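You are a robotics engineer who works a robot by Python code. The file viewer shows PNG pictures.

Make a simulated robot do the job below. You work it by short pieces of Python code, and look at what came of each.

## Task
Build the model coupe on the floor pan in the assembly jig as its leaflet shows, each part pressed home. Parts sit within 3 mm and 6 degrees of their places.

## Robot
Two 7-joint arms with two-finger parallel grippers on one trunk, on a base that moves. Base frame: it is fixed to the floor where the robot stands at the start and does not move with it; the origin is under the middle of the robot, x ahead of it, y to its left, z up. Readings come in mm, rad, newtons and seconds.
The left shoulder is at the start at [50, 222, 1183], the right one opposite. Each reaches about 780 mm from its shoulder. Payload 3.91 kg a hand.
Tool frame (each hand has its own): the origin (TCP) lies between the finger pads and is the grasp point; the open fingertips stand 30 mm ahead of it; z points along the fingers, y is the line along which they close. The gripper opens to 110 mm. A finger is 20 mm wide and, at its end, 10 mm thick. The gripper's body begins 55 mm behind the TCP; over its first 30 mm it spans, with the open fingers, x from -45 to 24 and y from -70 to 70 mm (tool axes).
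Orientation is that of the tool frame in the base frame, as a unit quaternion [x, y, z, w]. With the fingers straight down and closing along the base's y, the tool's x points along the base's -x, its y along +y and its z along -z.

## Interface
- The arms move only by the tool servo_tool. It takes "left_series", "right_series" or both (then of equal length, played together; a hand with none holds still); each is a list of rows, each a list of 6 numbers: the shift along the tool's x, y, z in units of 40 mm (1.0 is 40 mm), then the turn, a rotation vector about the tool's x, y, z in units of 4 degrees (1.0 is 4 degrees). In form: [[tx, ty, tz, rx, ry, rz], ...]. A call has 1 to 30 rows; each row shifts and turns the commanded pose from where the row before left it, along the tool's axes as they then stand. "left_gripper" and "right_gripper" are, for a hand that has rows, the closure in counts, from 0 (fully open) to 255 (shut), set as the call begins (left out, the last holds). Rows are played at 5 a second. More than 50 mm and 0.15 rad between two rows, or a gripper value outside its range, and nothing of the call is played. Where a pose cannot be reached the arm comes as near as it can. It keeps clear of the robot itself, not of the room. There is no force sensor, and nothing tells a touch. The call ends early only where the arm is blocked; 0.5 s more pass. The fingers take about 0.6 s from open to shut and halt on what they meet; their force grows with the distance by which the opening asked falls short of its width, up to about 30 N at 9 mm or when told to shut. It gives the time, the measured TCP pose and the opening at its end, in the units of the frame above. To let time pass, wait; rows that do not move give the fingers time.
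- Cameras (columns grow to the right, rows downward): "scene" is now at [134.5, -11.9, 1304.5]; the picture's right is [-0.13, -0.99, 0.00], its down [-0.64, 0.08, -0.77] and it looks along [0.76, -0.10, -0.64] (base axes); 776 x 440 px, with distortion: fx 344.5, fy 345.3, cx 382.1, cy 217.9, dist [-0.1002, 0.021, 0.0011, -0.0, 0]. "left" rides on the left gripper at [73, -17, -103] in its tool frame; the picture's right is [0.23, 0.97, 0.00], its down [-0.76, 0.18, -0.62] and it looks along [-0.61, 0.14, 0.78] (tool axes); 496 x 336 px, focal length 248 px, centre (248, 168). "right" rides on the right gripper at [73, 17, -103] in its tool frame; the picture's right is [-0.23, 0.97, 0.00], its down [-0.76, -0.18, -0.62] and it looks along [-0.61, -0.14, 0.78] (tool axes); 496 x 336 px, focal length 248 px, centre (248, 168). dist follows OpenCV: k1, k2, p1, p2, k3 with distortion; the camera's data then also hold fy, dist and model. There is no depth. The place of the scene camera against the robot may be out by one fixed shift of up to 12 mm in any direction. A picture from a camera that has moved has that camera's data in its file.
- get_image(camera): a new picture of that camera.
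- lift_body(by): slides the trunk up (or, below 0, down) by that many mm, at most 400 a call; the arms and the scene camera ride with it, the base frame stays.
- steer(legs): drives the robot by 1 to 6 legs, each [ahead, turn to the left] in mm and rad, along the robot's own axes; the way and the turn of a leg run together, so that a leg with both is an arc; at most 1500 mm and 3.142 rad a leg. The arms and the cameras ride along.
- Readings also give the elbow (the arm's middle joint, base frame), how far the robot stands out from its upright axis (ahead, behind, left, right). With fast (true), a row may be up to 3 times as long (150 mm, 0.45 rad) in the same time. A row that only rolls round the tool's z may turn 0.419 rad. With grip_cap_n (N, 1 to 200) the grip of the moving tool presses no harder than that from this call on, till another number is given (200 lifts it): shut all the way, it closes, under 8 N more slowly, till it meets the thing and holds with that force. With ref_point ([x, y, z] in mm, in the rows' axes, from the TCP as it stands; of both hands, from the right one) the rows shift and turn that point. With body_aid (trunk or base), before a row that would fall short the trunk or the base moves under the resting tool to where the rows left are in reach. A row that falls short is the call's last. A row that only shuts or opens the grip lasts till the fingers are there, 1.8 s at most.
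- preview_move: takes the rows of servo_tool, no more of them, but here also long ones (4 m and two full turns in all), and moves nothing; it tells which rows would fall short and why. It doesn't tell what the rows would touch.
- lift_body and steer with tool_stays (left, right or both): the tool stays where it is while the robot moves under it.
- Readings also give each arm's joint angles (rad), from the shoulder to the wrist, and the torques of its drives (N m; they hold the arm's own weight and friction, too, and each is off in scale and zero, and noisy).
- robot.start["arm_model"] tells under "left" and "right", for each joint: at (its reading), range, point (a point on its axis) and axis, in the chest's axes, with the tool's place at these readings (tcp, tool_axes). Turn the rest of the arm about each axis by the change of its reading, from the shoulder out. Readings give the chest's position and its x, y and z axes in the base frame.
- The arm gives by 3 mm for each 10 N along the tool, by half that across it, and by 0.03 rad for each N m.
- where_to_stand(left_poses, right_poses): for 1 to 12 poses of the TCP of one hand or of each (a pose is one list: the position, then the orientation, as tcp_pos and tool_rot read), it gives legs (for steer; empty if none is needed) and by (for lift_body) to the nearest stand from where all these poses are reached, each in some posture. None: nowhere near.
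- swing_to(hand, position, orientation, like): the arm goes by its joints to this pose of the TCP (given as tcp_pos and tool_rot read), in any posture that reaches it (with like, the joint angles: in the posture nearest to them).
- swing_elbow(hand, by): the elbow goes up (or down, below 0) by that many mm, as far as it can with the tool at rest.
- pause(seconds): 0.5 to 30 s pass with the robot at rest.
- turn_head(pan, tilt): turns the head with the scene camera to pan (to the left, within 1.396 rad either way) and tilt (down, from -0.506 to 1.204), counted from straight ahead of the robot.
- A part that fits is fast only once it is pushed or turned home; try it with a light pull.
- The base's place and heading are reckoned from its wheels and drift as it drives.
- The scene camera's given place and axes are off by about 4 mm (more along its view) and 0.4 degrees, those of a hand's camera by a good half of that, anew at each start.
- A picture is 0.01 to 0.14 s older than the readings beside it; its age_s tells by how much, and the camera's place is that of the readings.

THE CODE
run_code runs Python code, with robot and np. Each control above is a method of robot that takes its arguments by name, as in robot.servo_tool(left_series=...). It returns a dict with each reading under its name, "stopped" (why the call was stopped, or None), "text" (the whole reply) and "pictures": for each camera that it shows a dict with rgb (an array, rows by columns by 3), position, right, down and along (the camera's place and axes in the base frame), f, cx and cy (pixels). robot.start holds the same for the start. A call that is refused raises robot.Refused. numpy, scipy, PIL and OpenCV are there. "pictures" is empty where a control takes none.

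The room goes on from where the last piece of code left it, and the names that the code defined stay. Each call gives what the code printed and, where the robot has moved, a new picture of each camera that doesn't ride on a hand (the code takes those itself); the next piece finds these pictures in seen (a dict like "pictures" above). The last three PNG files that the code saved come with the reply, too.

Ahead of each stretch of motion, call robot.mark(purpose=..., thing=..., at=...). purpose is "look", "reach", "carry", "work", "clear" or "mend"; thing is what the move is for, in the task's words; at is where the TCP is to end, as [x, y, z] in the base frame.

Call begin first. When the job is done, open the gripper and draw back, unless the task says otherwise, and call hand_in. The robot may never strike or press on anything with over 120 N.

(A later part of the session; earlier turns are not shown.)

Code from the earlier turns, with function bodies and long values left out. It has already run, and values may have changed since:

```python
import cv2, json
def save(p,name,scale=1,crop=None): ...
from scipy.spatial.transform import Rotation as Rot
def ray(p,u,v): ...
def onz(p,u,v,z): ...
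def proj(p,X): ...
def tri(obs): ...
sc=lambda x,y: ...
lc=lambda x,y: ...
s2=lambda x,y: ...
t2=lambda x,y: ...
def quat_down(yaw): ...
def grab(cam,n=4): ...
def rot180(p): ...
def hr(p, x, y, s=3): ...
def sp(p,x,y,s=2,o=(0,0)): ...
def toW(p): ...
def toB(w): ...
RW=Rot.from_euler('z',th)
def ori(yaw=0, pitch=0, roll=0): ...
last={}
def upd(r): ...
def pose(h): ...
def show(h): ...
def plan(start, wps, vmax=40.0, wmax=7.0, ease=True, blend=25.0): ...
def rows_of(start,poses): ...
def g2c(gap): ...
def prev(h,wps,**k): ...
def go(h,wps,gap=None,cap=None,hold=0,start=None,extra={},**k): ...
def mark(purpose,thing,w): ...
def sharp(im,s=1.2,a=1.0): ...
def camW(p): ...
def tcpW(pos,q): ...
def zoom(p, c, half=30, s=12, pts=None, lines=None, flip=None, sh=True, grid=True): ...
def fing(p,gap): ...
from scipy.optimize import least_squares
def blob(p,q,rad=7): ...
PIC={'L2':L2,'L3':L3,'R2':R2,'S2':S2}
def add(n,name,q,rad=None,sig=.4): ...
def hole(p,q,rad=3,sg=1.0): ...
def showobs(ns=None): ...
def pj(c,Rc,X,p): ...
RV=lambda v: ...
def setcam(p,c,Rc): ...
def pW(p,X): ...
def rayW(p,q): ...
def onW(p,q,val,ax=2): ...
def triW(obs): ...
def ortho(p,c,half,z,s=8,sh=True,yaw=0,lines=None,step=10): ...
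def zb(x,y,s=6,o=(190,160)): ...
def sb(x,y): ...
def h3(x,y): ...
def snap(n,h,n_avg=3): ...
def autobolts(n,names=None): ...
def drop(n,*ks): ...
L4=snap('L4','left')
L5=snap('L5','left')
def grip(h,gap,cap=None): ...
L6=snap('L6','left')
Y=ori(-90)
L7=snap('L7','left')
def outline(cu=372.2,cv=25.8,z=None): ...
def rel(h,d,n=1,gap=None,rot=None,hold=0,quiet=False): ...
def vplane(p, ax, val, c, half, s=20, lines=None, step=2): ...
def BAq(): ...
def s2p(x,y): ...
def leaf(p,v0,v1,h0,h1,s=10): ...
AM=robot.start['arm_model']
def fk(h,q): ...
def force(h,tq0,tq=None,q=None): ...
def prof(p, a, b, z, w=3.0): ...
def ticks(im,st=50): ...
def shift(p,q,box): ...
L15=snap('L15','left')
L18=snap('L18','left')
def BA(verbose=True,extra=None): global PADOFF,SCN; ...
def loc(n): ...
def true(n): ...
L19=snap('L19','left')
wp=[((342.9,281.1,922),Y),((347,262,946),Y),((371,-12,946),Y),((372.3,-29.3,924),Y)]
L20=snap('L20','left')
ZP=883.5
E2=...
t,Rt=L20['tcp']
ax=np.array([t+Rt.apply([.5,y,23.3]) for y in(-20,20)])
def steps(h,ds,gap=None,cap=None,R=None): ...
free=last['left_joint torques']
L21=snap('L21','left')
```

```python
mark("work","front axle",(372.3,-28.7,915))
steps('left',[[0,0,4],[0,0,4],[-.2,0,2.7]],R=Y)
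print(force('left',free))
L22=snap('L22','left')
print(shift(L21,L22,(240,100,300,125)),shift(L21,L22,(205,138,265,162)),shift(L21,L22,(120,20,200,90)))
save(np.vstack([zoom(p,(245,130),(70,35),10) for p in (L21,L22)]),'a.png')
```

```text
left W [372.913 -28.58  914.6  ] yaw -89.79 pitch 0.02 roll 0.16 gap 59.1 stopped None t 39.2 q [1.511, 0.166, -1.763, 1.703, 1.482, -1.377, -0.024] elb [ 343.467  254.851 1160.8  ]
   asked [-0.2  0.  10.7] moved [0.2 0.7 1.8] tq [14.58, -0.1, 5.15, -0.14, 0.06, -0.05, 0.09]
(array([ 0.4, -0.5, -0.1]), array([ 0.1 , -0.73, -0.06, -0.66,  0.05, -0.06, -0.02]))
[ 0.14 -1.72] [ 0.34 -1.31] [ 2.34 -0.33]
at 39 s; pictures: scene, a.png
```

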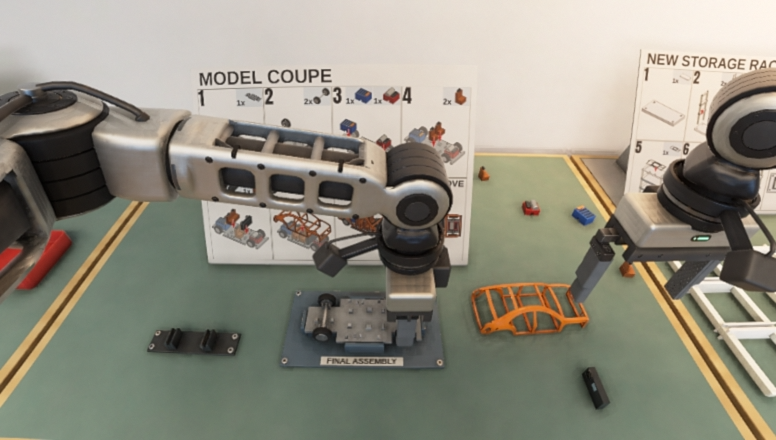

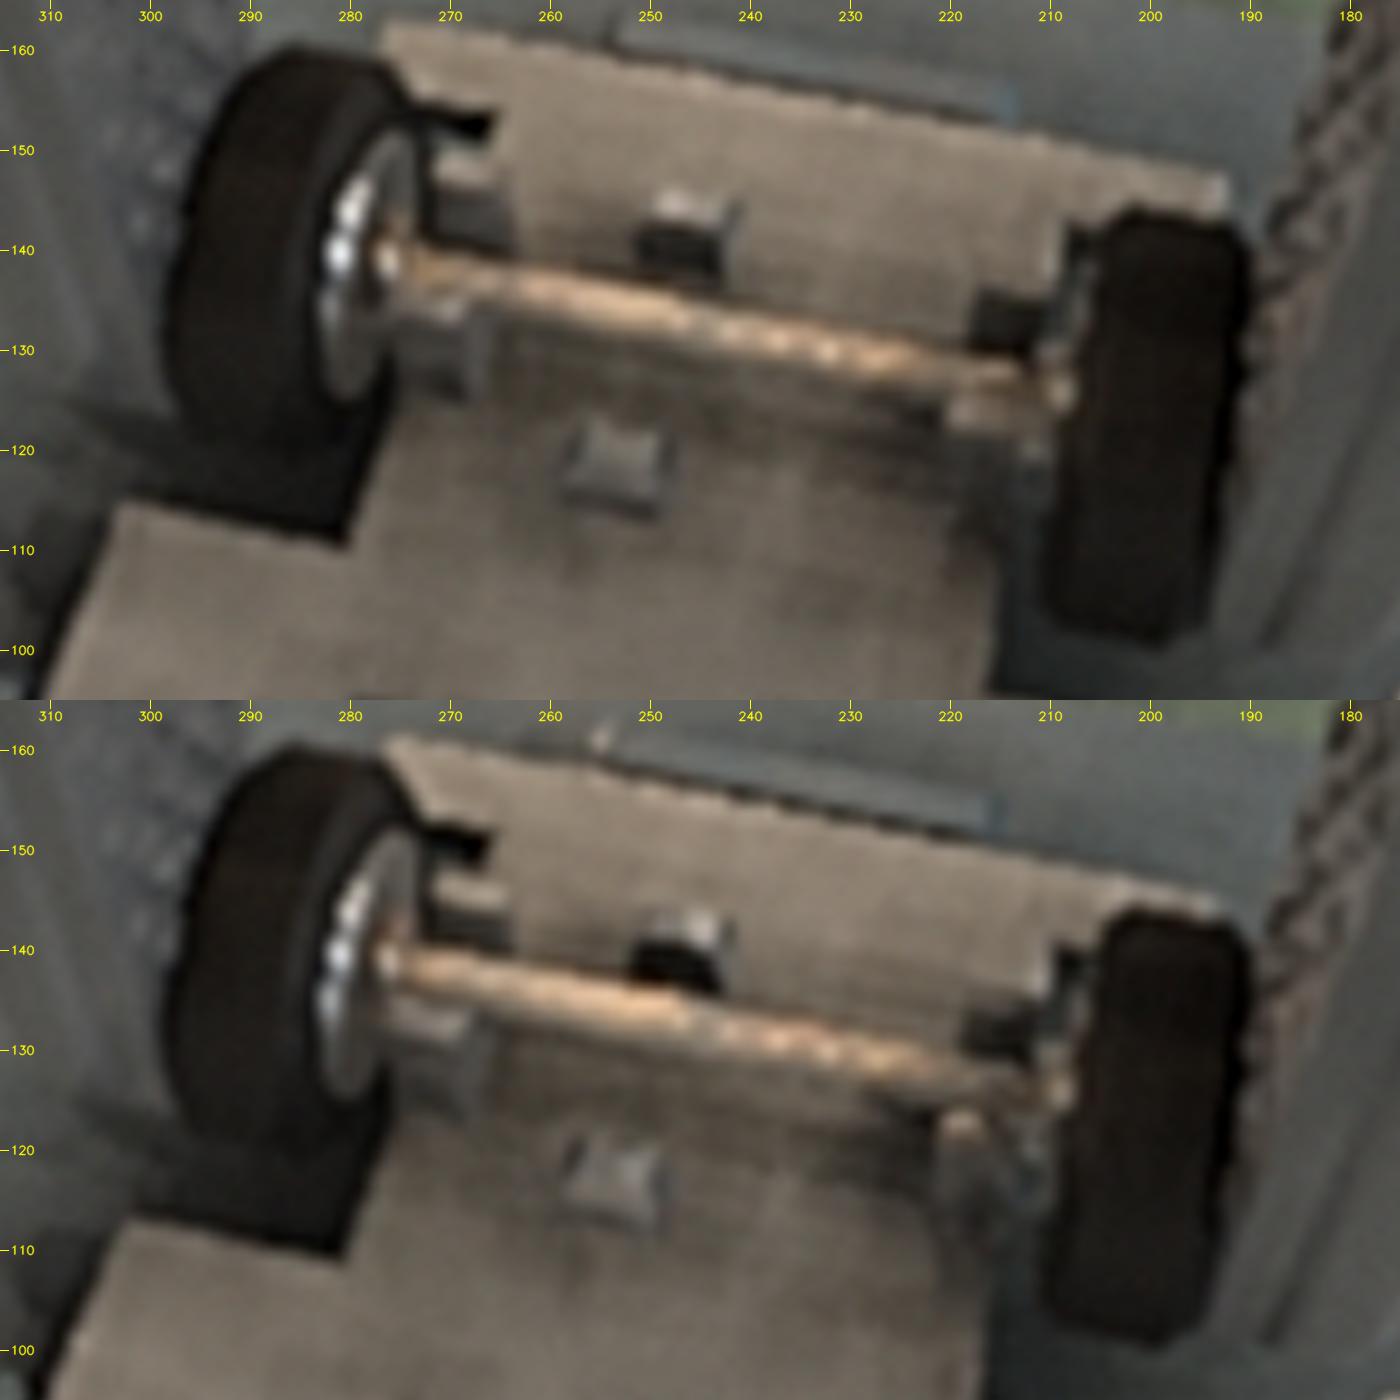

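```python
steps('left',[[-.3,0,-2],[0,0,-1.5]],R=Y)
mark("clear","front axle",(365,265,945))
grip('left',74)
p,R=pose('left')
wp=[((p[0],p[1],945),Y),((368,120,965),ori(-90,12)),((365,235,945),ori(-90,32))]
print(prev('left',wp))
r=go('left',wp)
L23=snap('L23','left'); S7=snap('S7','scene')
save(rot180(L23),'a.png',3)
save(np.hstack([zoom(PIC[n],(45,100),(45,100),4,grid=True) for n in ('L4','L5','L18','L7')]),'b.png')
```

```text
left W [371.69  -28.097 912.9  ] yaw -89.79 pitch 0.11 roll 0.23 gap 59.1 stopped None t 39.8 q [1.508, 0.166, -1.766, 1.703, 1.475, -1.372, -0.021] elb [ 340.099  253.564 1159.2  ]
   asked [-0.3  0.  -3.5] moved [-1.2  0.5 -1.7] tq [13.23, -0.17, 4.48, -0.54, -0.14, 0.16, 0.06]
left W [372.435 -28.881 910.8  ] yaw -89.79 pitch 0.11 roll 0.23 gap 74.2 stopped None t 40.4 q [1.506, 0.166, -1.77, 1.703, 1.473, -1.37, -0.021] elb [ 340.099  253.564 1159.2  ]
every row is in reach
left W [365.961 236.932 946.8  ] yaw -90.30 pitch 31.95 roll 0.06 gap 74.2 stopped None t 42.8 q [1.358, 1.314, -1.602, 2.012, 1.902, -1.051, -1.044] elb [ 137.777  504.01  1162.8  ]
   err [0.961 1.932 1.8  ] [ 0.048 -0.049 -0.269] rows 9 tq [10.05, 1.68, 4.53, 0.68, 0.3, 0.19, 0.16]
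at 43 s; pictures: scene, a.png, b.png
```

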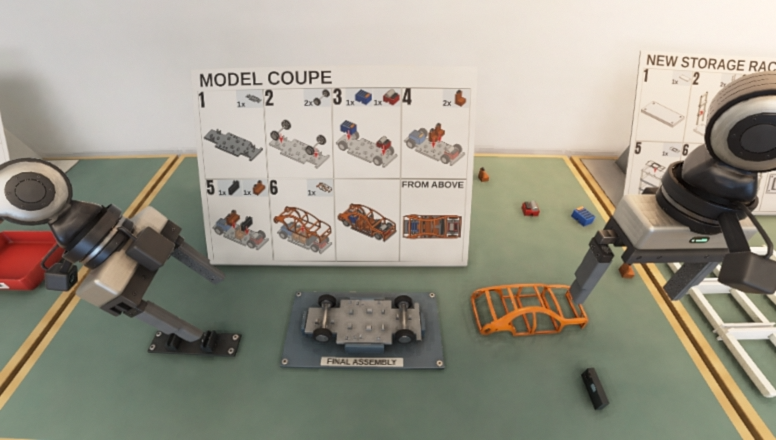

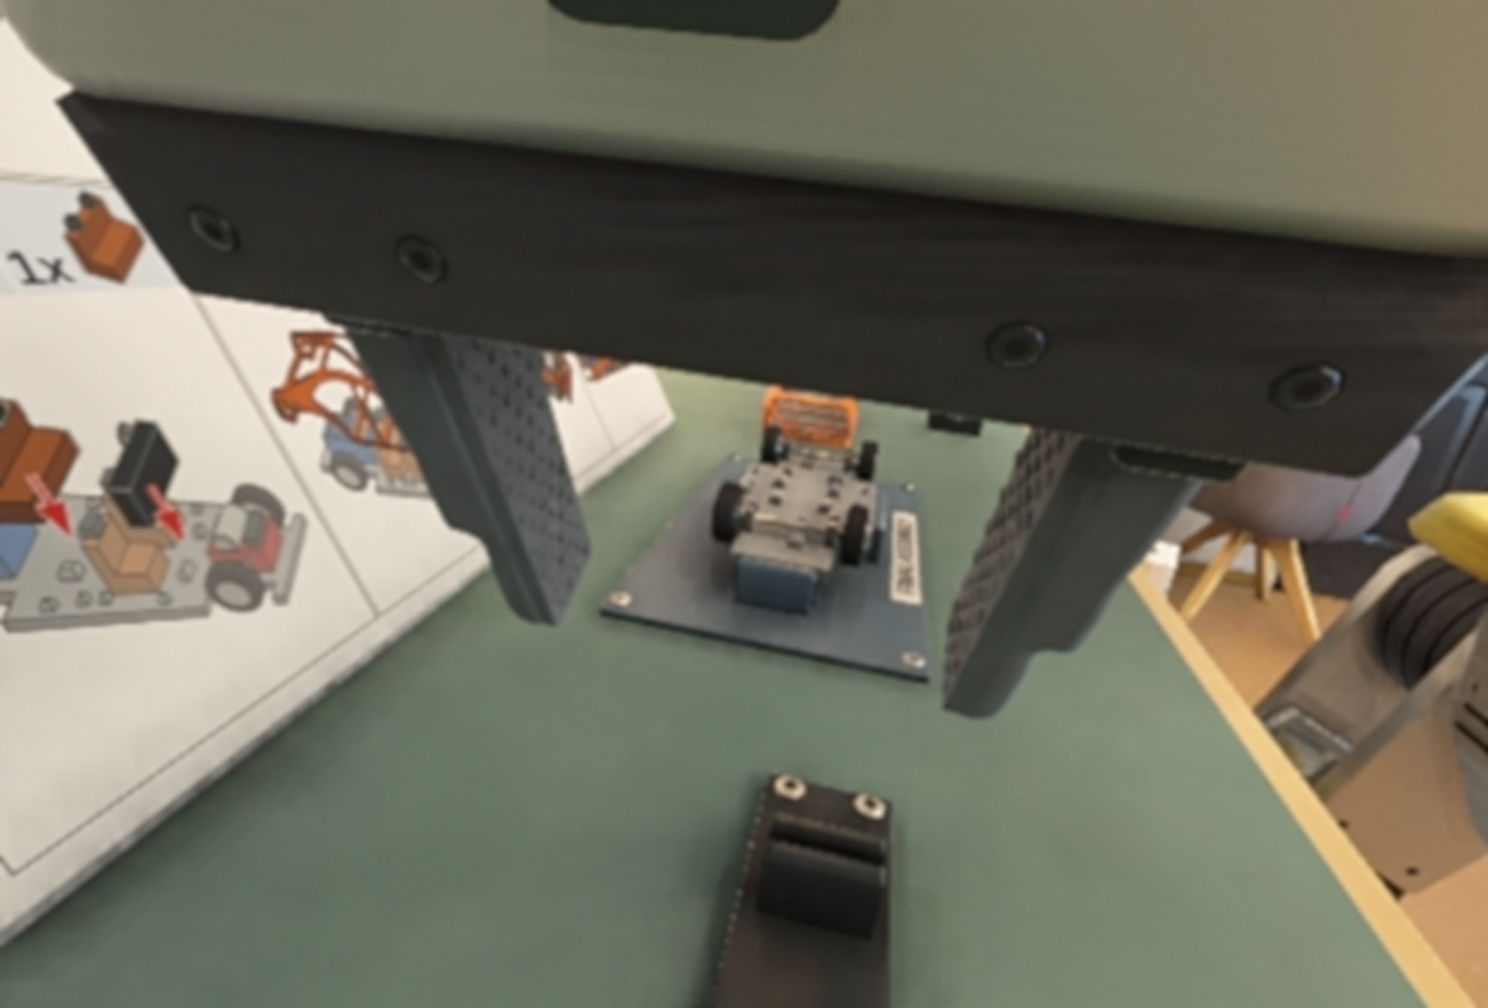

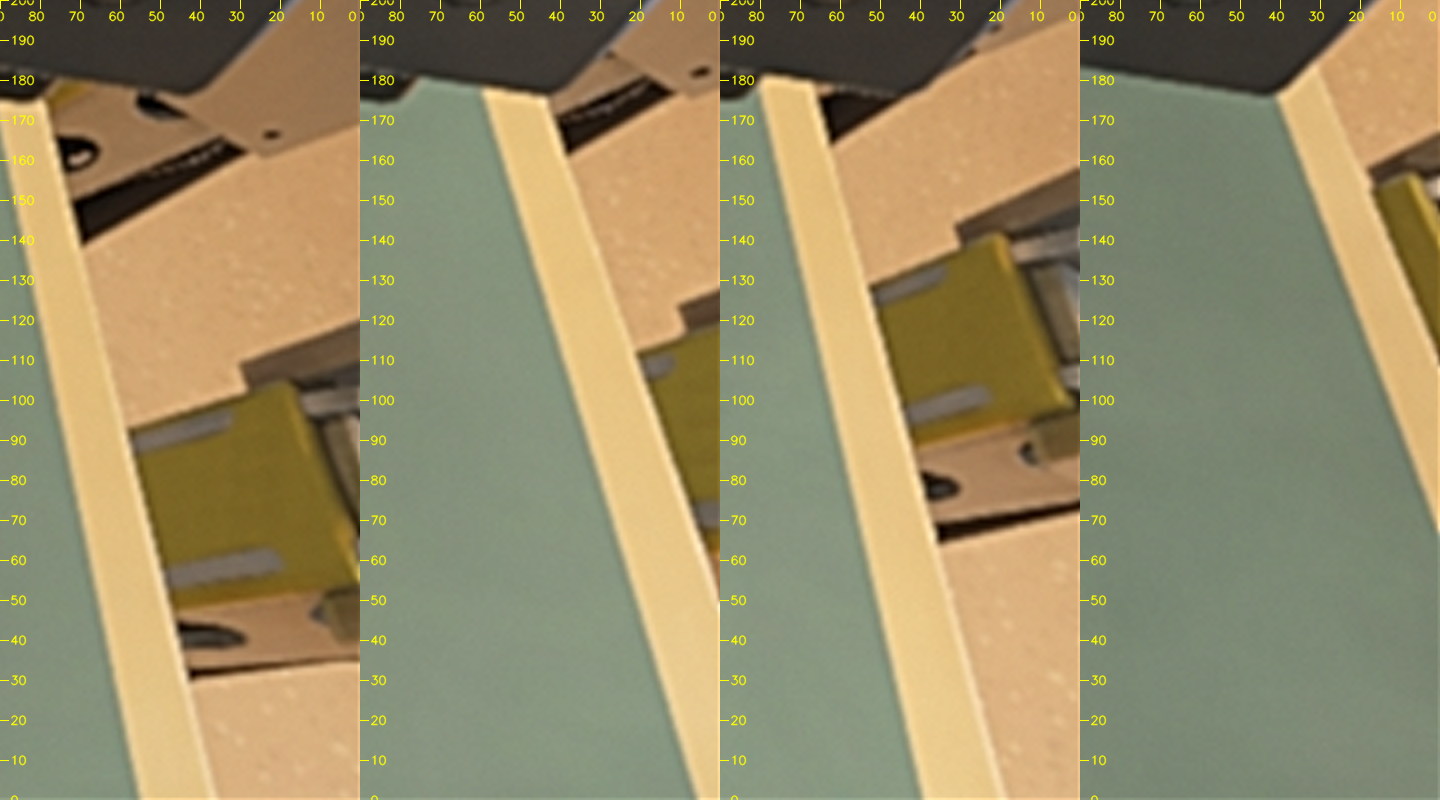

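```python
autobolts('L23',['jBL','jFL','rBR','rFR']); loc('L23'); autobolts('S7',['jBL','jFL','jFR','jBR','rBR','rFR','rBL','rFL']); loc('S7')
for nm,q in dict(yel=(1408,525),yel2=(1488,585),hip=(1370,590),thigh=(1260,715),thigh2=(1320,800),edge=(1300,790)).items():
    print(nm,[onW(L23,h3(*q),v,1).round(0).tolist() for v in (150,100,50,0,-100)])
ZT=863.5
print('edge',onW(L23,h3(1300,790),ZT),onW(L4,(50,62),ZT))
print('shin',triW([(L4,(18,104)),(L18,(20,141.5)),(L7,(8,156))]),triW([(L4,(20,60)),(L18,(22,101))]),triW([(L4,(22,166)),(L5,(5,182))]))
for nm,q in dict(seatfar=(483.5,178),red=(531,212),blue=(583.5,220),seat=(627.5,274),dash=(595,392),leafR=(467.5,267),rackleafBL=(622,212),back=(500,154)).items(): print(nm,onW(S7,q,ZT+3))
save(zoom(S7,(560,190),(100,60),8),'a.png')
save(leaf(L23,275,175,10,130,10),'b.png')
save(np.hstack([ortho(S7,(612,-335),(45,85),ZT+18,7),]),'c.png')
```

```text
jBL [-0.07  2.43]; jFL [-2.36  1.27]; rBR [ 0.91 -0.99]; rFR [ 0.58 -1.01]; 
L23 dpose [-0.42 -3.98 -1.93 -0.19  0.64 -0.62] res [ 0.2 -0.8  1.1 -0.6 -0.4  0.6 -0.6  0.2] [365.54 232.95 944.87]
jBL [-0.22 -0.53]; jFL [-0.17 -0.47]; jFR [-0.01 -0.49]; jBR [ 0.06 -0.39]; rBR [-0.17 -0.4 ]; rFR [-0.31 -0.37]; rBL [-0.09 -0.41]; rFL [-0.18 -0.43]; 
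S7 dpose [ 0.02 -0.48 -0.73 -0.03 -0.04  0.02] res [ 0.1  0.1 -0.   0.  -0.   0.  -0.1 -0.1 -0.  -0.   0.1 -0.1 -0.1 -0.  -0.   0. ] 
yel [[217.0, 150.0, 946.0], [184.0, 100.0, 933.0], [151.0, 50.0, 921.0], [118.0, 0.0, 908.0], [52.0, -100.0, 884.0]]
yel2 [[195.0, 150.0, 934.0], [156.0, 100.0, 919.0], [118.0, 50.0, 903.0], [79.0, 0.0, 888.0], [2.0, -100.0, 858.0]]
hip [[219.0, 150.0, 927.0], [186.0, 100.0, 910.0], [154.0, 50.0, 893.0], [121.0, 0.0, 876.0], [56.0, -100.0, 842.0]]
thigh [[231.0, 150.0, 886.0], [201.0, 100.0, 858.0], [171.0, 50.0, 831.0], [142.0, 0.0, 803.0], [82.0, -100.0, 749.0]]
thigh2 [[207.0, 150.0, 863.0], [172.0, 100.0, 830.0], [136.0, 50.0, 797.0], [101.0, 0.0, 764.0], [30.0, -100.0, 698.0]]
edge [[213.0, 150.0, 865.0], [179.0, 100.0, 832.0], [145.0, 50.0, 800.0], [111.0, 0.0, 767.0], [43.0, -100.0, 702.0]]
edge [211.678 148.113 863.5  ] [204.269 223.384 863.5  ]
shin (array([ 607.657,  516.728, 1329.553]), [29.56, 84.0, 83.83]) (array([ 44.488, 138.113, 686.848]), [0.91, 0.91]) (array([  6.123, -44.908, 705.693]), [0.37, 0.37])
seatfar [ 712.118 -211.817  866.5  ]
red [ 607.145 -281.116  866.5  ]
blue [ 585.928 -377.012  866.5  ]
seat [ 459.372 -399.624  866.5  ]
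dash [ 278.337 -264.522  866.5  ]
leafR [ 476.33  -136.172  866.5  ]
rackleafBL [ 609.04  -467.608  866.5  ]
back [ 805.153 -270.793  866.5  ]
at 43 s; pictures: a.png, b.png, c.png
```

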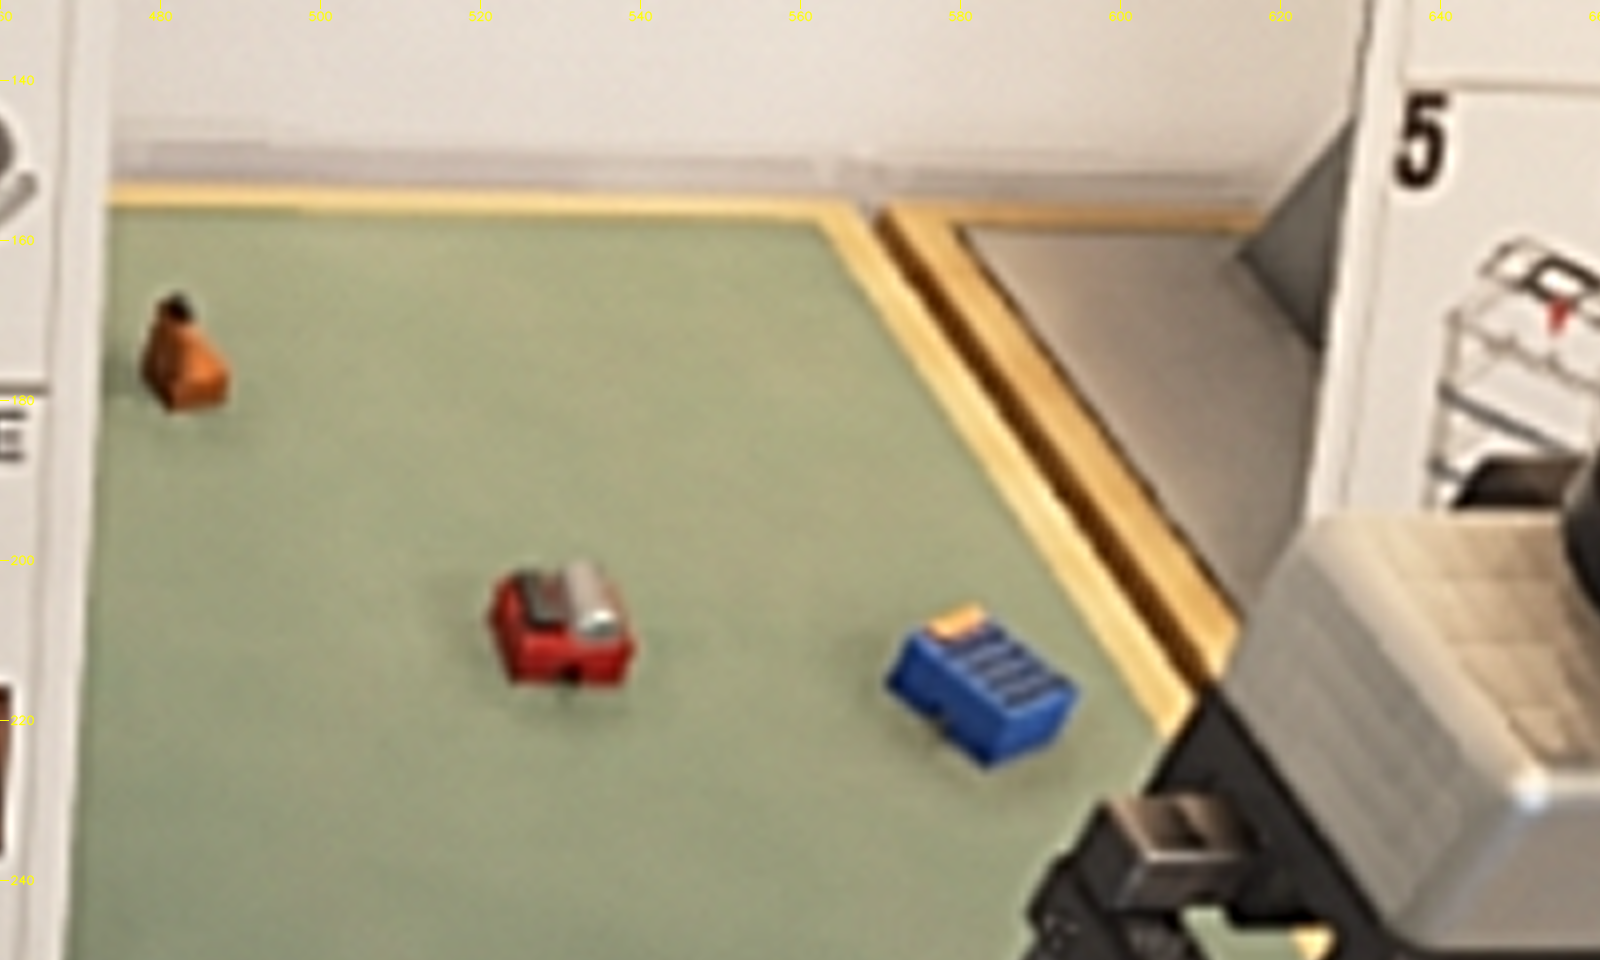

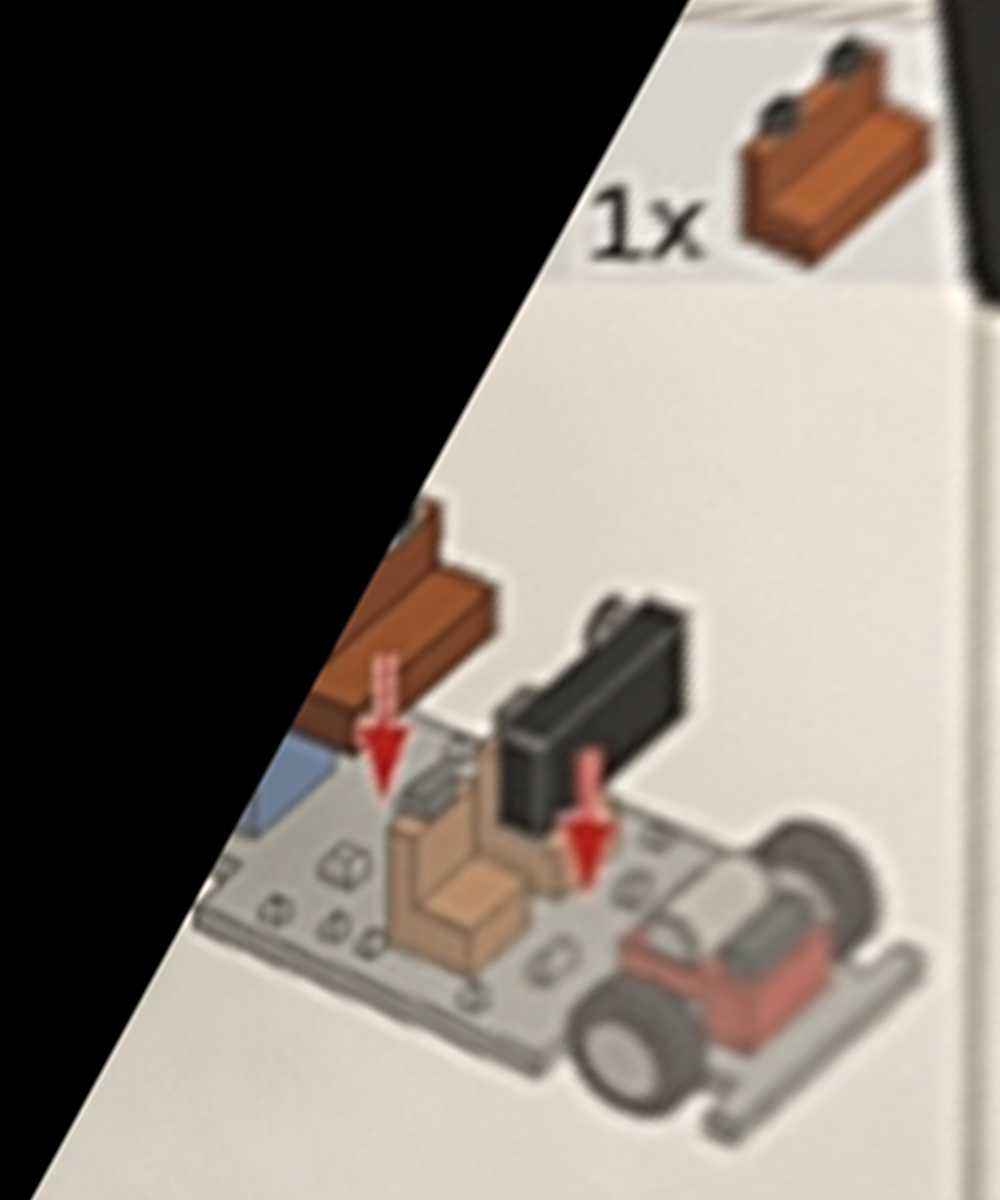

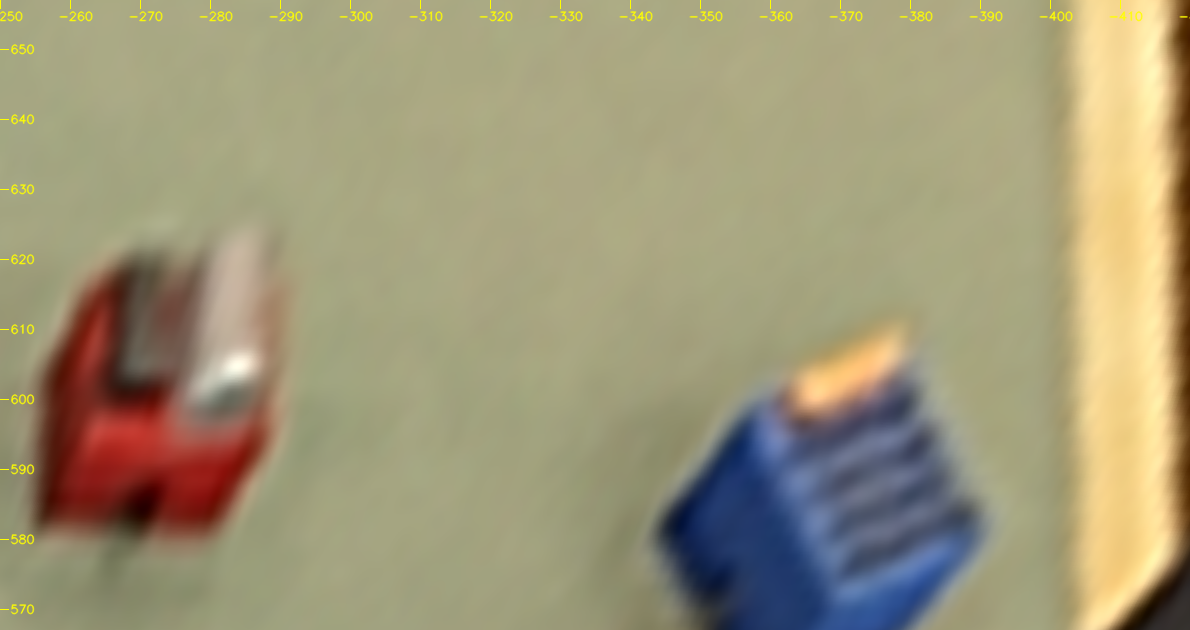

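```python
for k,q in dict(jBL=(620,598),jFL=(913,660),rBR=(790,787),rFR=(870,804),jBR=(737,458),jFR=(909,488)).items(): add('L23',k,hole(L23,h3(*q),1,1.),sig=.3)
loc('L23')
mark("reach","battery",(590.5,-374.5,900))
wp=[((520,-345,985),ori(80)),((590.5,-374.5,938),ori(111))]
print(prev('right',wp,wmax=8))
r=go('right',wp,gap=54,wmax=8)
R3=snap('R3','right'); S8=snap('S8','scene')
save(rot180(R3),'a.png',3)
```

```text
code14:8: RuntimeWarning: invalid value encountered in scalar divide
  return np.array([q[0]-rad+(w*xx).sum()/w.sum()/s,q[1]-rad+(w*yy).sum()/w.sum()/s])
Traceback (most recent call last):
  File "code43", line 3, in <module>
    loc('L23')
    ~~~^^^^^^^
  File "code36", line 49, in loc
    s=least_squares(res,np.zeros(6)); setcam(p,*cam(s.x)); print(n,'dpose',s.x.round(2),'res',(s.fun[6:]*.2).round(1),'' if sc else p['true'][0].round(2))
ValueError: Residuals are not finite in the initial point.
at 43 s; pictures: none, as the robot has not moved
```

```python
for k,q in dict(jBL=(620,598),jFL=(913,660),rBR=(790,785),rFR=(870,802),jBR=(737,458),jFR=(909,488)).items(): add('L23',k,h3(*q),sig=.5)
loc('L23'); drop('L23','jBL','jFL','rBR','rFR','jBR','jFR')
mark("reach","battery",(590.5,-374.5,900))
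wp=[((520,-345,985),ori(80)),((590.5,-374.5,938),ori(111))]
pv=prev('right',wp,wmax=8); print(pv)
if 'every row' in pv:
    r=go('right',wp,gap=54,wmax=8)
    R3=snap('R3','right'); S8=snap('S8','scene')
    save(rot180(R3),'a.png',3)
```

```text
L23 dpose [-0.71 -0.8  -0.06 -0.13 -0.22 -0.21] res [-0.5 -0.1 -0.2  0.2  0.   0.3  0.2 -0.4  0.4  0.2  0.2  0.1] [365.25 236.14 946.74]
right hand would fall short: row 14, 15, 16 (row 14: joint 1, 2 at its end (1 is at the shoulder); short by 19.0 mm and 0.105 rad; another posture of the arm reaches the last pose; with body_aid the robot looks for a place from which the rows are in reach)
at 43 s; pictures: scene
```

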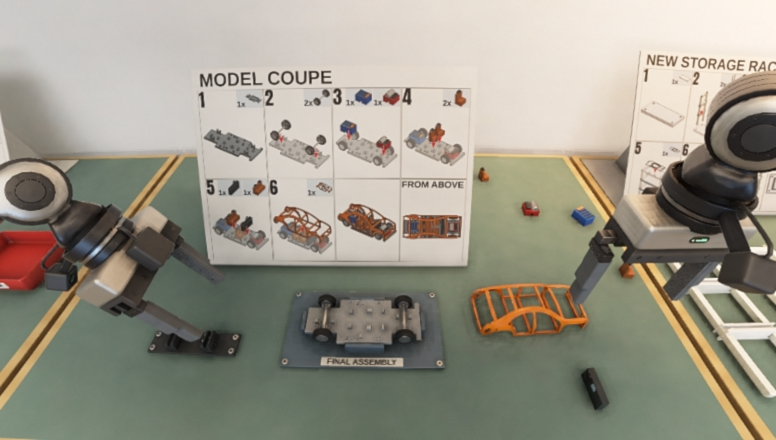

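```python
def chestW():
    return toW(last['chest position']), RW.inv()*Rot.from_matrix(np.array(last['chest axes']).T)
def fkW(h,q):
    P,A,t,T=fk(h,q); c,Rc=chestW(); return c+Rc.apply(P),c+Rc.apply(t),Rc*Rot.from_matrix(T.T)
def ik(h,p,R,q0,w=1.0):
    rg=np.array(AM[h]['range']); q0=np.clip(q0,rg[:,0]+.06,rg[:,1]-.06)
    def f(q):
        P,t,Rt=fkW(h,q); return np.concatenate([t-np.array(p),200*(Rt*R.inv()).as_rotvec(),w*(q-q0)])
    s=least_squares(f,q0,bounds=(rg[:,0]+.05,rg[:,1]-.05)); return s.x,np.linalg.norm(s.fun[:6])
q=np.array(last['right_joint angles']); print(fkW('right',q)[1],pose('right')[0])
def swingpath(h,q1,n=8):
    q0=np.array(last[h+'_joint angles'])
    for s in np.linspace(0,1,n+1):
        P,t,Rt=fkW(h,q0+(q1-q0)*s); print('  %.2f'%s,'tcp',t.round(0),'z',Rt.apply([0,0,1]).round(2),'cam',(t+Rt.apply([73,17,-103])).round(0),'elbow',P[3].round(0))
for tgt in [((590.5,-374.5,960),ori(111)),((450,-330,1020),ori(60))]:
  for seed in ([1.6,.5,-1.7,.7,1.5,-1.4,-1.0],[1.6,.5,-1.0,.7,1.,-1.4,-1.0]):
    q1,e=ik('right',*tgt,np.array(seed)); print(q1,e); swingpath('right',q1)
```

```text
[ 347.325 -280.746  999.61 ] [ 347.508 -282.14   999.6  ]
[ 1.535  0.647 -1.646  0.746  1.622 -1.484 -1.831] 0.007534431566233585
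  0.00 tcp [ 347. -281. 1000.] z [ 0.  0. -1.] cam [ 274. -265. 1103.] elbow [ 165. -467. 1314.]
  0.12 tcp [ 379. -373. 1014.] z [ 0.1   0.03 -0.99] cam [ 296. -359. 1109.] elbow [ 111. -497. 1288.]
  0.25 tcp [ 386. -445.  999.] z [ 0.15  0.09 -0.98] cam [ 297. -441. 1091.] elbow [  79. -515. 1241.]
  0.38 tcp [ 390. -480.  959.] z [ 0.16  0.19 -0.97] cam [ 299. -496. 1047.] elbow [  74. -521. 1186.]
  0.50 tcp [ 407. -477.  911.] z [ 0.13  0.28 -0.95] cam [ 321. -520.  994.] elbow [  97. -515. 1136.]
  0.62 tcp [ 441. -447.  875.] z [ 0.07  0.34 -0.94] cam [ 370. -518.  954.] elbow [ 144. -496. 1105.]
  0.75 tcp [ 486. -410.  866.] z [ 0.    0.33 -0.95] cam [ 441. -500.  943.] elbow [ 203. -467. 1100.]
  0.88 tcp [ 538. -383.  891.] z [-0.04  0.21 -0.98] cam [ 523. -476.  977.] elbow [ 260. -429. 1124.]
  1.00 tcp [ 590. -374.  960.] z [ 0. -0. -1.] cam [ 601. -449. 1063.] elbow [ 303. -385. 1174.]
[ 1.335  0.615 -1.094  0.746  1.191 -1.652 -1.859] 0.006515706933389574
  0.00 tcp [ 347. -281. 1000.] z [ 0.  0. -1.] cam [ 274. -265. 1103.] elbow [ 165. -467. 1314.]
  0.12 tcp [ 391. -374. 1025.] z [ 0.15 -0.01 -0.99] cam [ 303. -359. 1116.] elbow [ 114. -497. 1287.]
  0.25 tcp [ 404. -455. 1025.] z [ 0.22 -0.   -0.98] cam [ 309. -446. 1109.] elbow [  81. -515. 1240.]
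  0.38 tcp [ 409. -506.  996.] z [ 0.24  0.04 -0.97] cam [ 311. -512. 1078.] elbow [  75. -521. 1185.]
  0.50 tcp [ 424. -520.  952.] z [ 0.22  0.11 -0.97] cam [ 330. -548. 1034.] elbow [  95. -515. 1133.]
  0.62 tcp [ 455. -500.  913.] z [ 0.16  0.18 -0.97] cam [ 375. -555.  996.] elbow [ 137. -496. 1096.]
  0.75 tcp [ 498. -459.  896.] z [ 0.09  0.2  -0.98] cam [ 443. -537.  981.] elbow [ 194. -466. 1082.]
  0.88 tcp [ 546. -413.  910.] z [ 0.03  0.14 -0.99] cam [ 524. -500. 1002.] elbow [ 253. -426. 1095.]
  1.00 tcp [ 590. -374.  960.] z [ 0. -0. -1.] cam [ 601. -449. 1063.] elbow [ 302. -379. 1134.]
[ 1.714  1.11  -1.673  1.72   1.637 -1.588 -0.431] 0.01034072195014773
  0.00 tcp [ 347. -281. 1000.] z [ 0.  0. -1.] cam [ 274. -265. 1103.] elbow [ 165. -467. 1314.]
  0.12 tcp [ 354. -346. 1017.] z [ 0.06 -0.01 -1.  ] cam [ 276. -325. 1115.] elbow [ 114. -490. 1304.]
  0.25 tcp [ 351. -389. 1018.] z [ 0.09  0.03 -1.  ] cam [ 270. -371. 1115.] elbow [  77. -507. 1276.]
  0.38 tcp [ 349. -407. 1006.] z [ 0.1   0.1  -0.99] cam [ 267. -401. 1103.] elbow [  60. -517. 1237.]
  0.50 tcp [ 358. -403.  990.] z [ 0.09  0.18 -0.98] cam [ 274. -414. 1086.] elbow [  66. -522. 1198.]
  0.62 tcp [ 376. -383.  979.] z [ 0.06  0.23 -0.97] cam [ 295. -413. 1072.] elbow [  91. -519. 1170.]
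  0.75 tcp [ 399. -357.  978.] z [ 0.02  0.23 -0.97] cam [ 326. -404. 1071.] elbow [ 128. -511. 1159.]
  0.88 tcp [ 425. -337.  991.] z [-0.    0.15 -0.99] cam [ 363. -393. 1087.] elbow [ 169. -498. 1171.]
  1.00 tcp [ 450. -330. 1020.] z [-0.  0. -1.] cam [ 399. -385. 1123.] elbow [ 203. -480. 1204.]
[ 1.282  1.073 -1.107  1.72   1.464 -1.795 -0.435] 0.009900394911499646
  0.00 tcp [ 347. -281. 1000.] z [ 0.  0. -1.] cam [ 274. -265. 1103.] elbow [ 165. -467. 1314.]
  0.12 tcp [ 358. -341. 1018.] z [ 0.06 -0.02 -1.  ] cam [ 279. -321. 1116.] elbow [ 120. -490. 1301.]
  0.25 tcp [ 357. -386. 1024.] z [ 0.09 -0.01 -1.  ] cam [ 275. -367. 1119.] elbow [  86. -507. 1273.]
  0.38 tcp [ 356. -411. 1017.] z [ 0.09  0.03 -1.  ] cam [ 273. -401. 1113.] elbow [  69. -517. 1235.]
  0.50 tcp [ 361. -416. 1004.] z [ 0.09  0.08 -0.99] cam [ 278. -420. 1101.] elbow [  71. -521. 1196.]
  0.62 tcp [ 376. -405.  993.] z [ 0.06  0.12 -0.99] cam [ 295. -426. 1089.] elbow [  90. -519. 1162.]
  0.75 tcp [ 397. -383.  989.] z [ 0.03  0.14 -0.99] cam [ 323. -421. 1086.] elbow [ 123. -510. 1140.]
  0.88 tcp [ 423. -356.  998.] z [ 0.01  0.1  -1.  ] cam [ 360. -406. 1096.] elbow [ 165. -495. 1135.]
  1.00 tcp [ 450. -330. 1020.] z [-0.  0. -1.] cam [ 399. -385. 1123.] elbow [ 208. -475. 1148.]
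at 43 s; pictures: none, as the robot has not moved
```

```python
def swing(h,p,R,like):
    upd(robot.swing_to(hand=h,position=toB(p).tolist(),orientation=(RW*R).as_quat().tolist(),like=list(map(float,like)))); show(h)
swing('right',(450,-330,1015),ori(60),[1.6,1.1,-1.55,1.72,1.6,-1.62,-0.43])
R3=snap('R3','right')
wp=[((590.5,-374.5,938),ori(111))]
pv=prev('right',wp,wmax=8); print(pv)
if 'every row' in pv:
    r=go('right',wp,gap=54,wmax=8)
    R4=snap('R4','right'); S8=snap('S8','scene')
    save(rot180(R4),'b.png',3)
save(rot180(R3),'a.png',2)
```

```text
right W [ 450.314 -329.345 1015.4  ] yaw 59.82 pitch -0.02 roll 0.16 gap 109.9 stopped None t 47.4 q [1.555, 1.11, -1.48, 1.719, 1.576, -1.649, -0.424] elb [ 203.312 -477.59  1182.2  ]
every row is in reach
right W [ 589.238 -374.179  937.9  ] yaw 111.02 pitch -0.16 roll 0.05 gap 53.6 stopped None t 49.5 q [1.436, 0.639, -1.487, 0.733, 1.494, -1.496, -1.838] elb [ 303.879 -383.193 1153.2  ]
   err [-1.262  0.321 -0.1  ] [-0.162 -0.012  0.017] rows 8 tq [20.48, 2.22, 2.73, 0.37, -0.11, 0.09, 0.04]
at 49 s; pictures: scene, b.png, a.png
```

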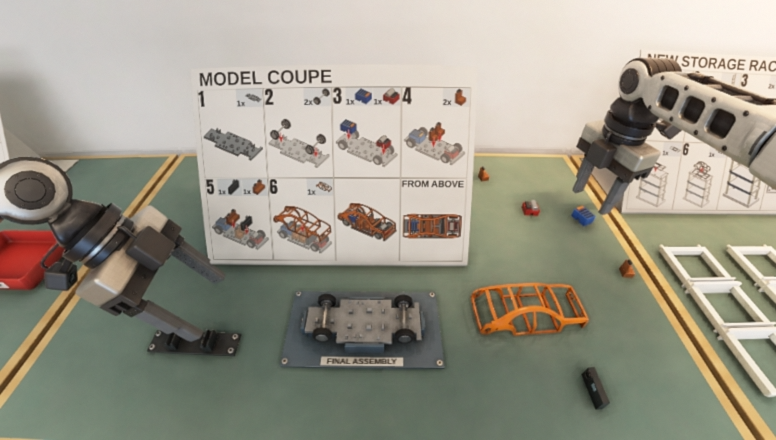

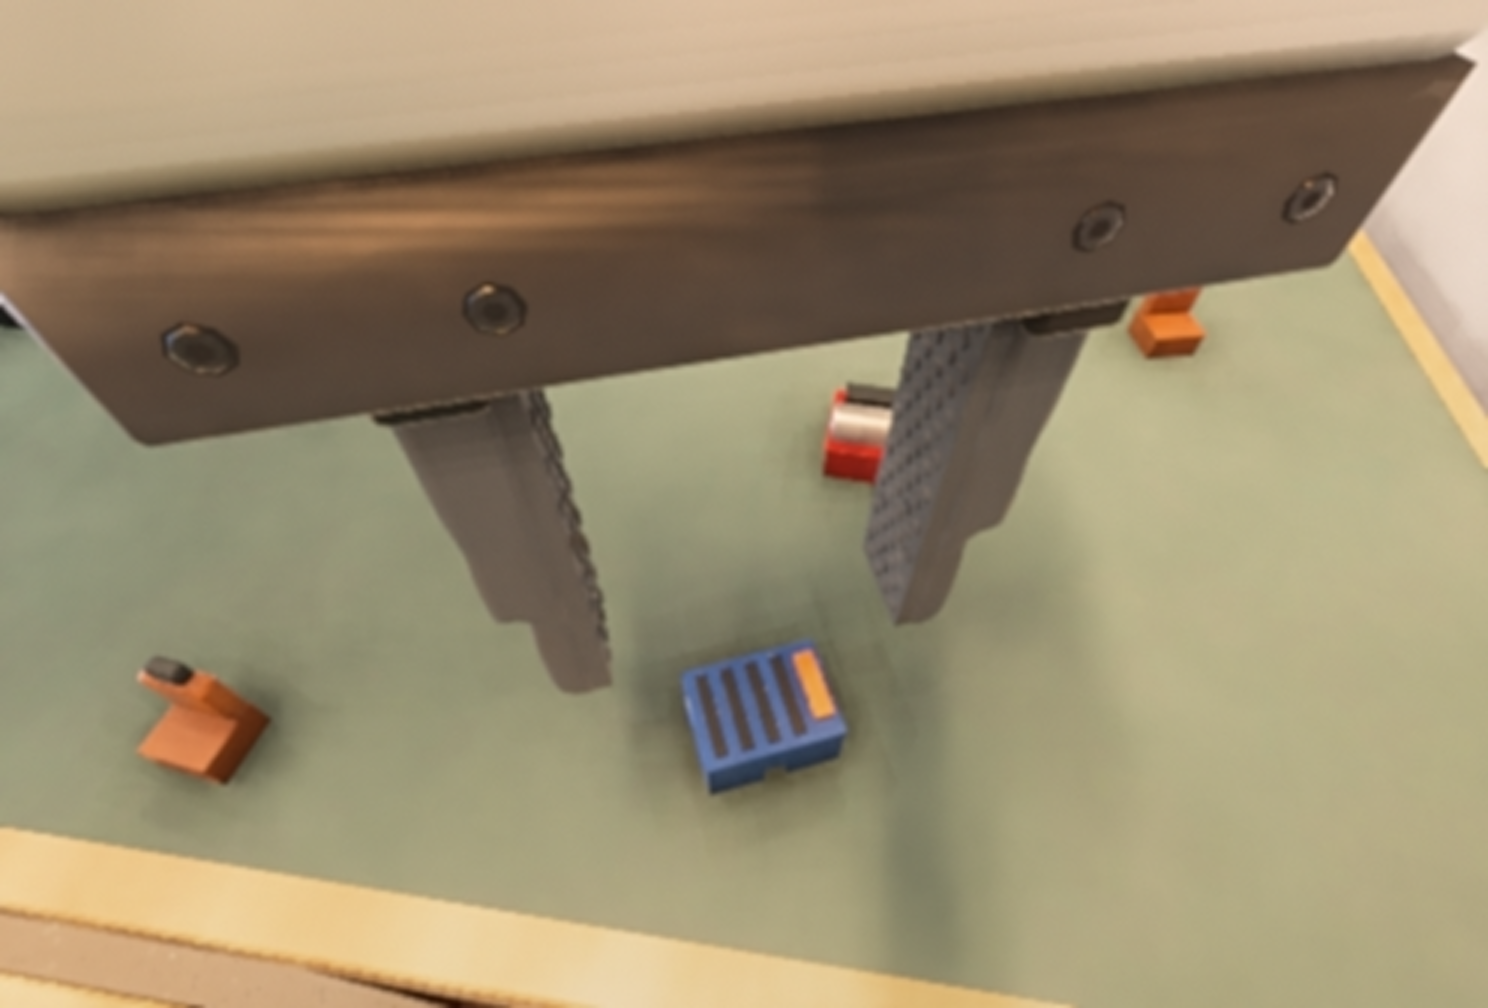

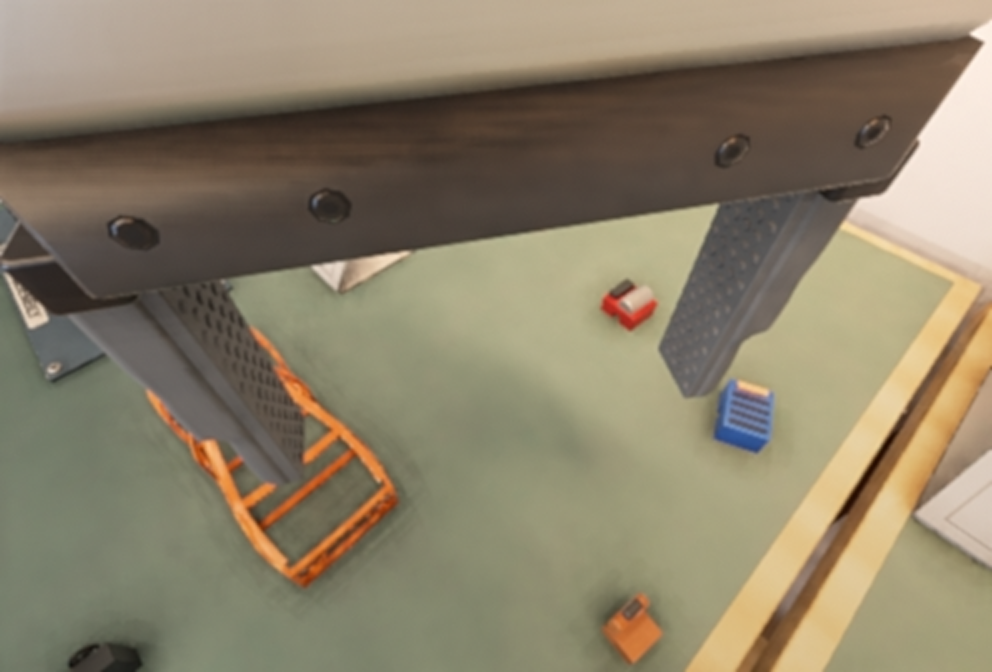

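```python
autobolts('S8',['jBL','jFL','jFR','jBR','rBR','rFR','rBL','rFL']); loc('S8')
autobolts('R3',['jFR']); loc('R3')
def boxl(c,yaw,L,W,z0,z1):
    R=Rot.from_euler('z',yaw,degrees=True); c=np.array([c[0],c[1],0.])
    q=[(L/2,W/2),(L/2,-W/2),(-L/2,-W/2),(-L/2,W/2),(L/2,W/2)]
    lo=c+R.apply([(a,b,z0) for a,b in q]); hi=c+R.apply([(a,b,z1) for a,b in q])
    return [lo,hi]+[np.array([lo[i],hi[i]]) for i in range(4)]
def view(p,X,mm,lines=None,px=520,pts=None):
    c=pW(p,X)[0]; half=mm*p['f']/((np.array(X)-p['W'][0])@p['W'][1].apply([0,0,1])); half=max(int(round(half)),8)
    im=zoom(p,c,half,px/(2*half),lines=[(pW(p,l[0]),l[1]) if isinstance(l,tuple) else pW(p,l) for l in (lines or [])],pts=None if pts is None else pW(p,pts))
    return cv2.resize(im,(px,px))
B=boxl((590.5,-374.5),21,33,24.5,ZT,ZT+18)
X=(590,-374,873)
save(np.vstack([np.hstack([view(p,X,30,l) for p in (R4,R3,S8)]) for l in (None,B)]),'a.png')
```

```text
jBL [-0.19 -0.28]; jFL [-0.21 -0.49]; jFR [-0.03 -0.51]; jBR [ 0.04 -0.42]; rBR [-0.27 -0.49]; rFR [-0.33 -0.4 ]; rBL [-0.22 -0.66]; rFL [-0.33 -0.27]; 
S8 dpose [-0.33 -0.22 -0.95  0.02 -0.01  0.  ] res [ 0.  -0.2 -0.   0.  -0.   0.1 -0.1 -0.   0.   0.   0.1 -0.  -0.1  0.2  0.  -0.2] 
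jFR [1.12 0.12]; 
R3 dpose [ 0.51 -0.32 -0.17  0.07  0.03  0.03] res [-0. -0.] [ 450.83 -329.66 1015.23]
at 49 s; pictures: a.png
```

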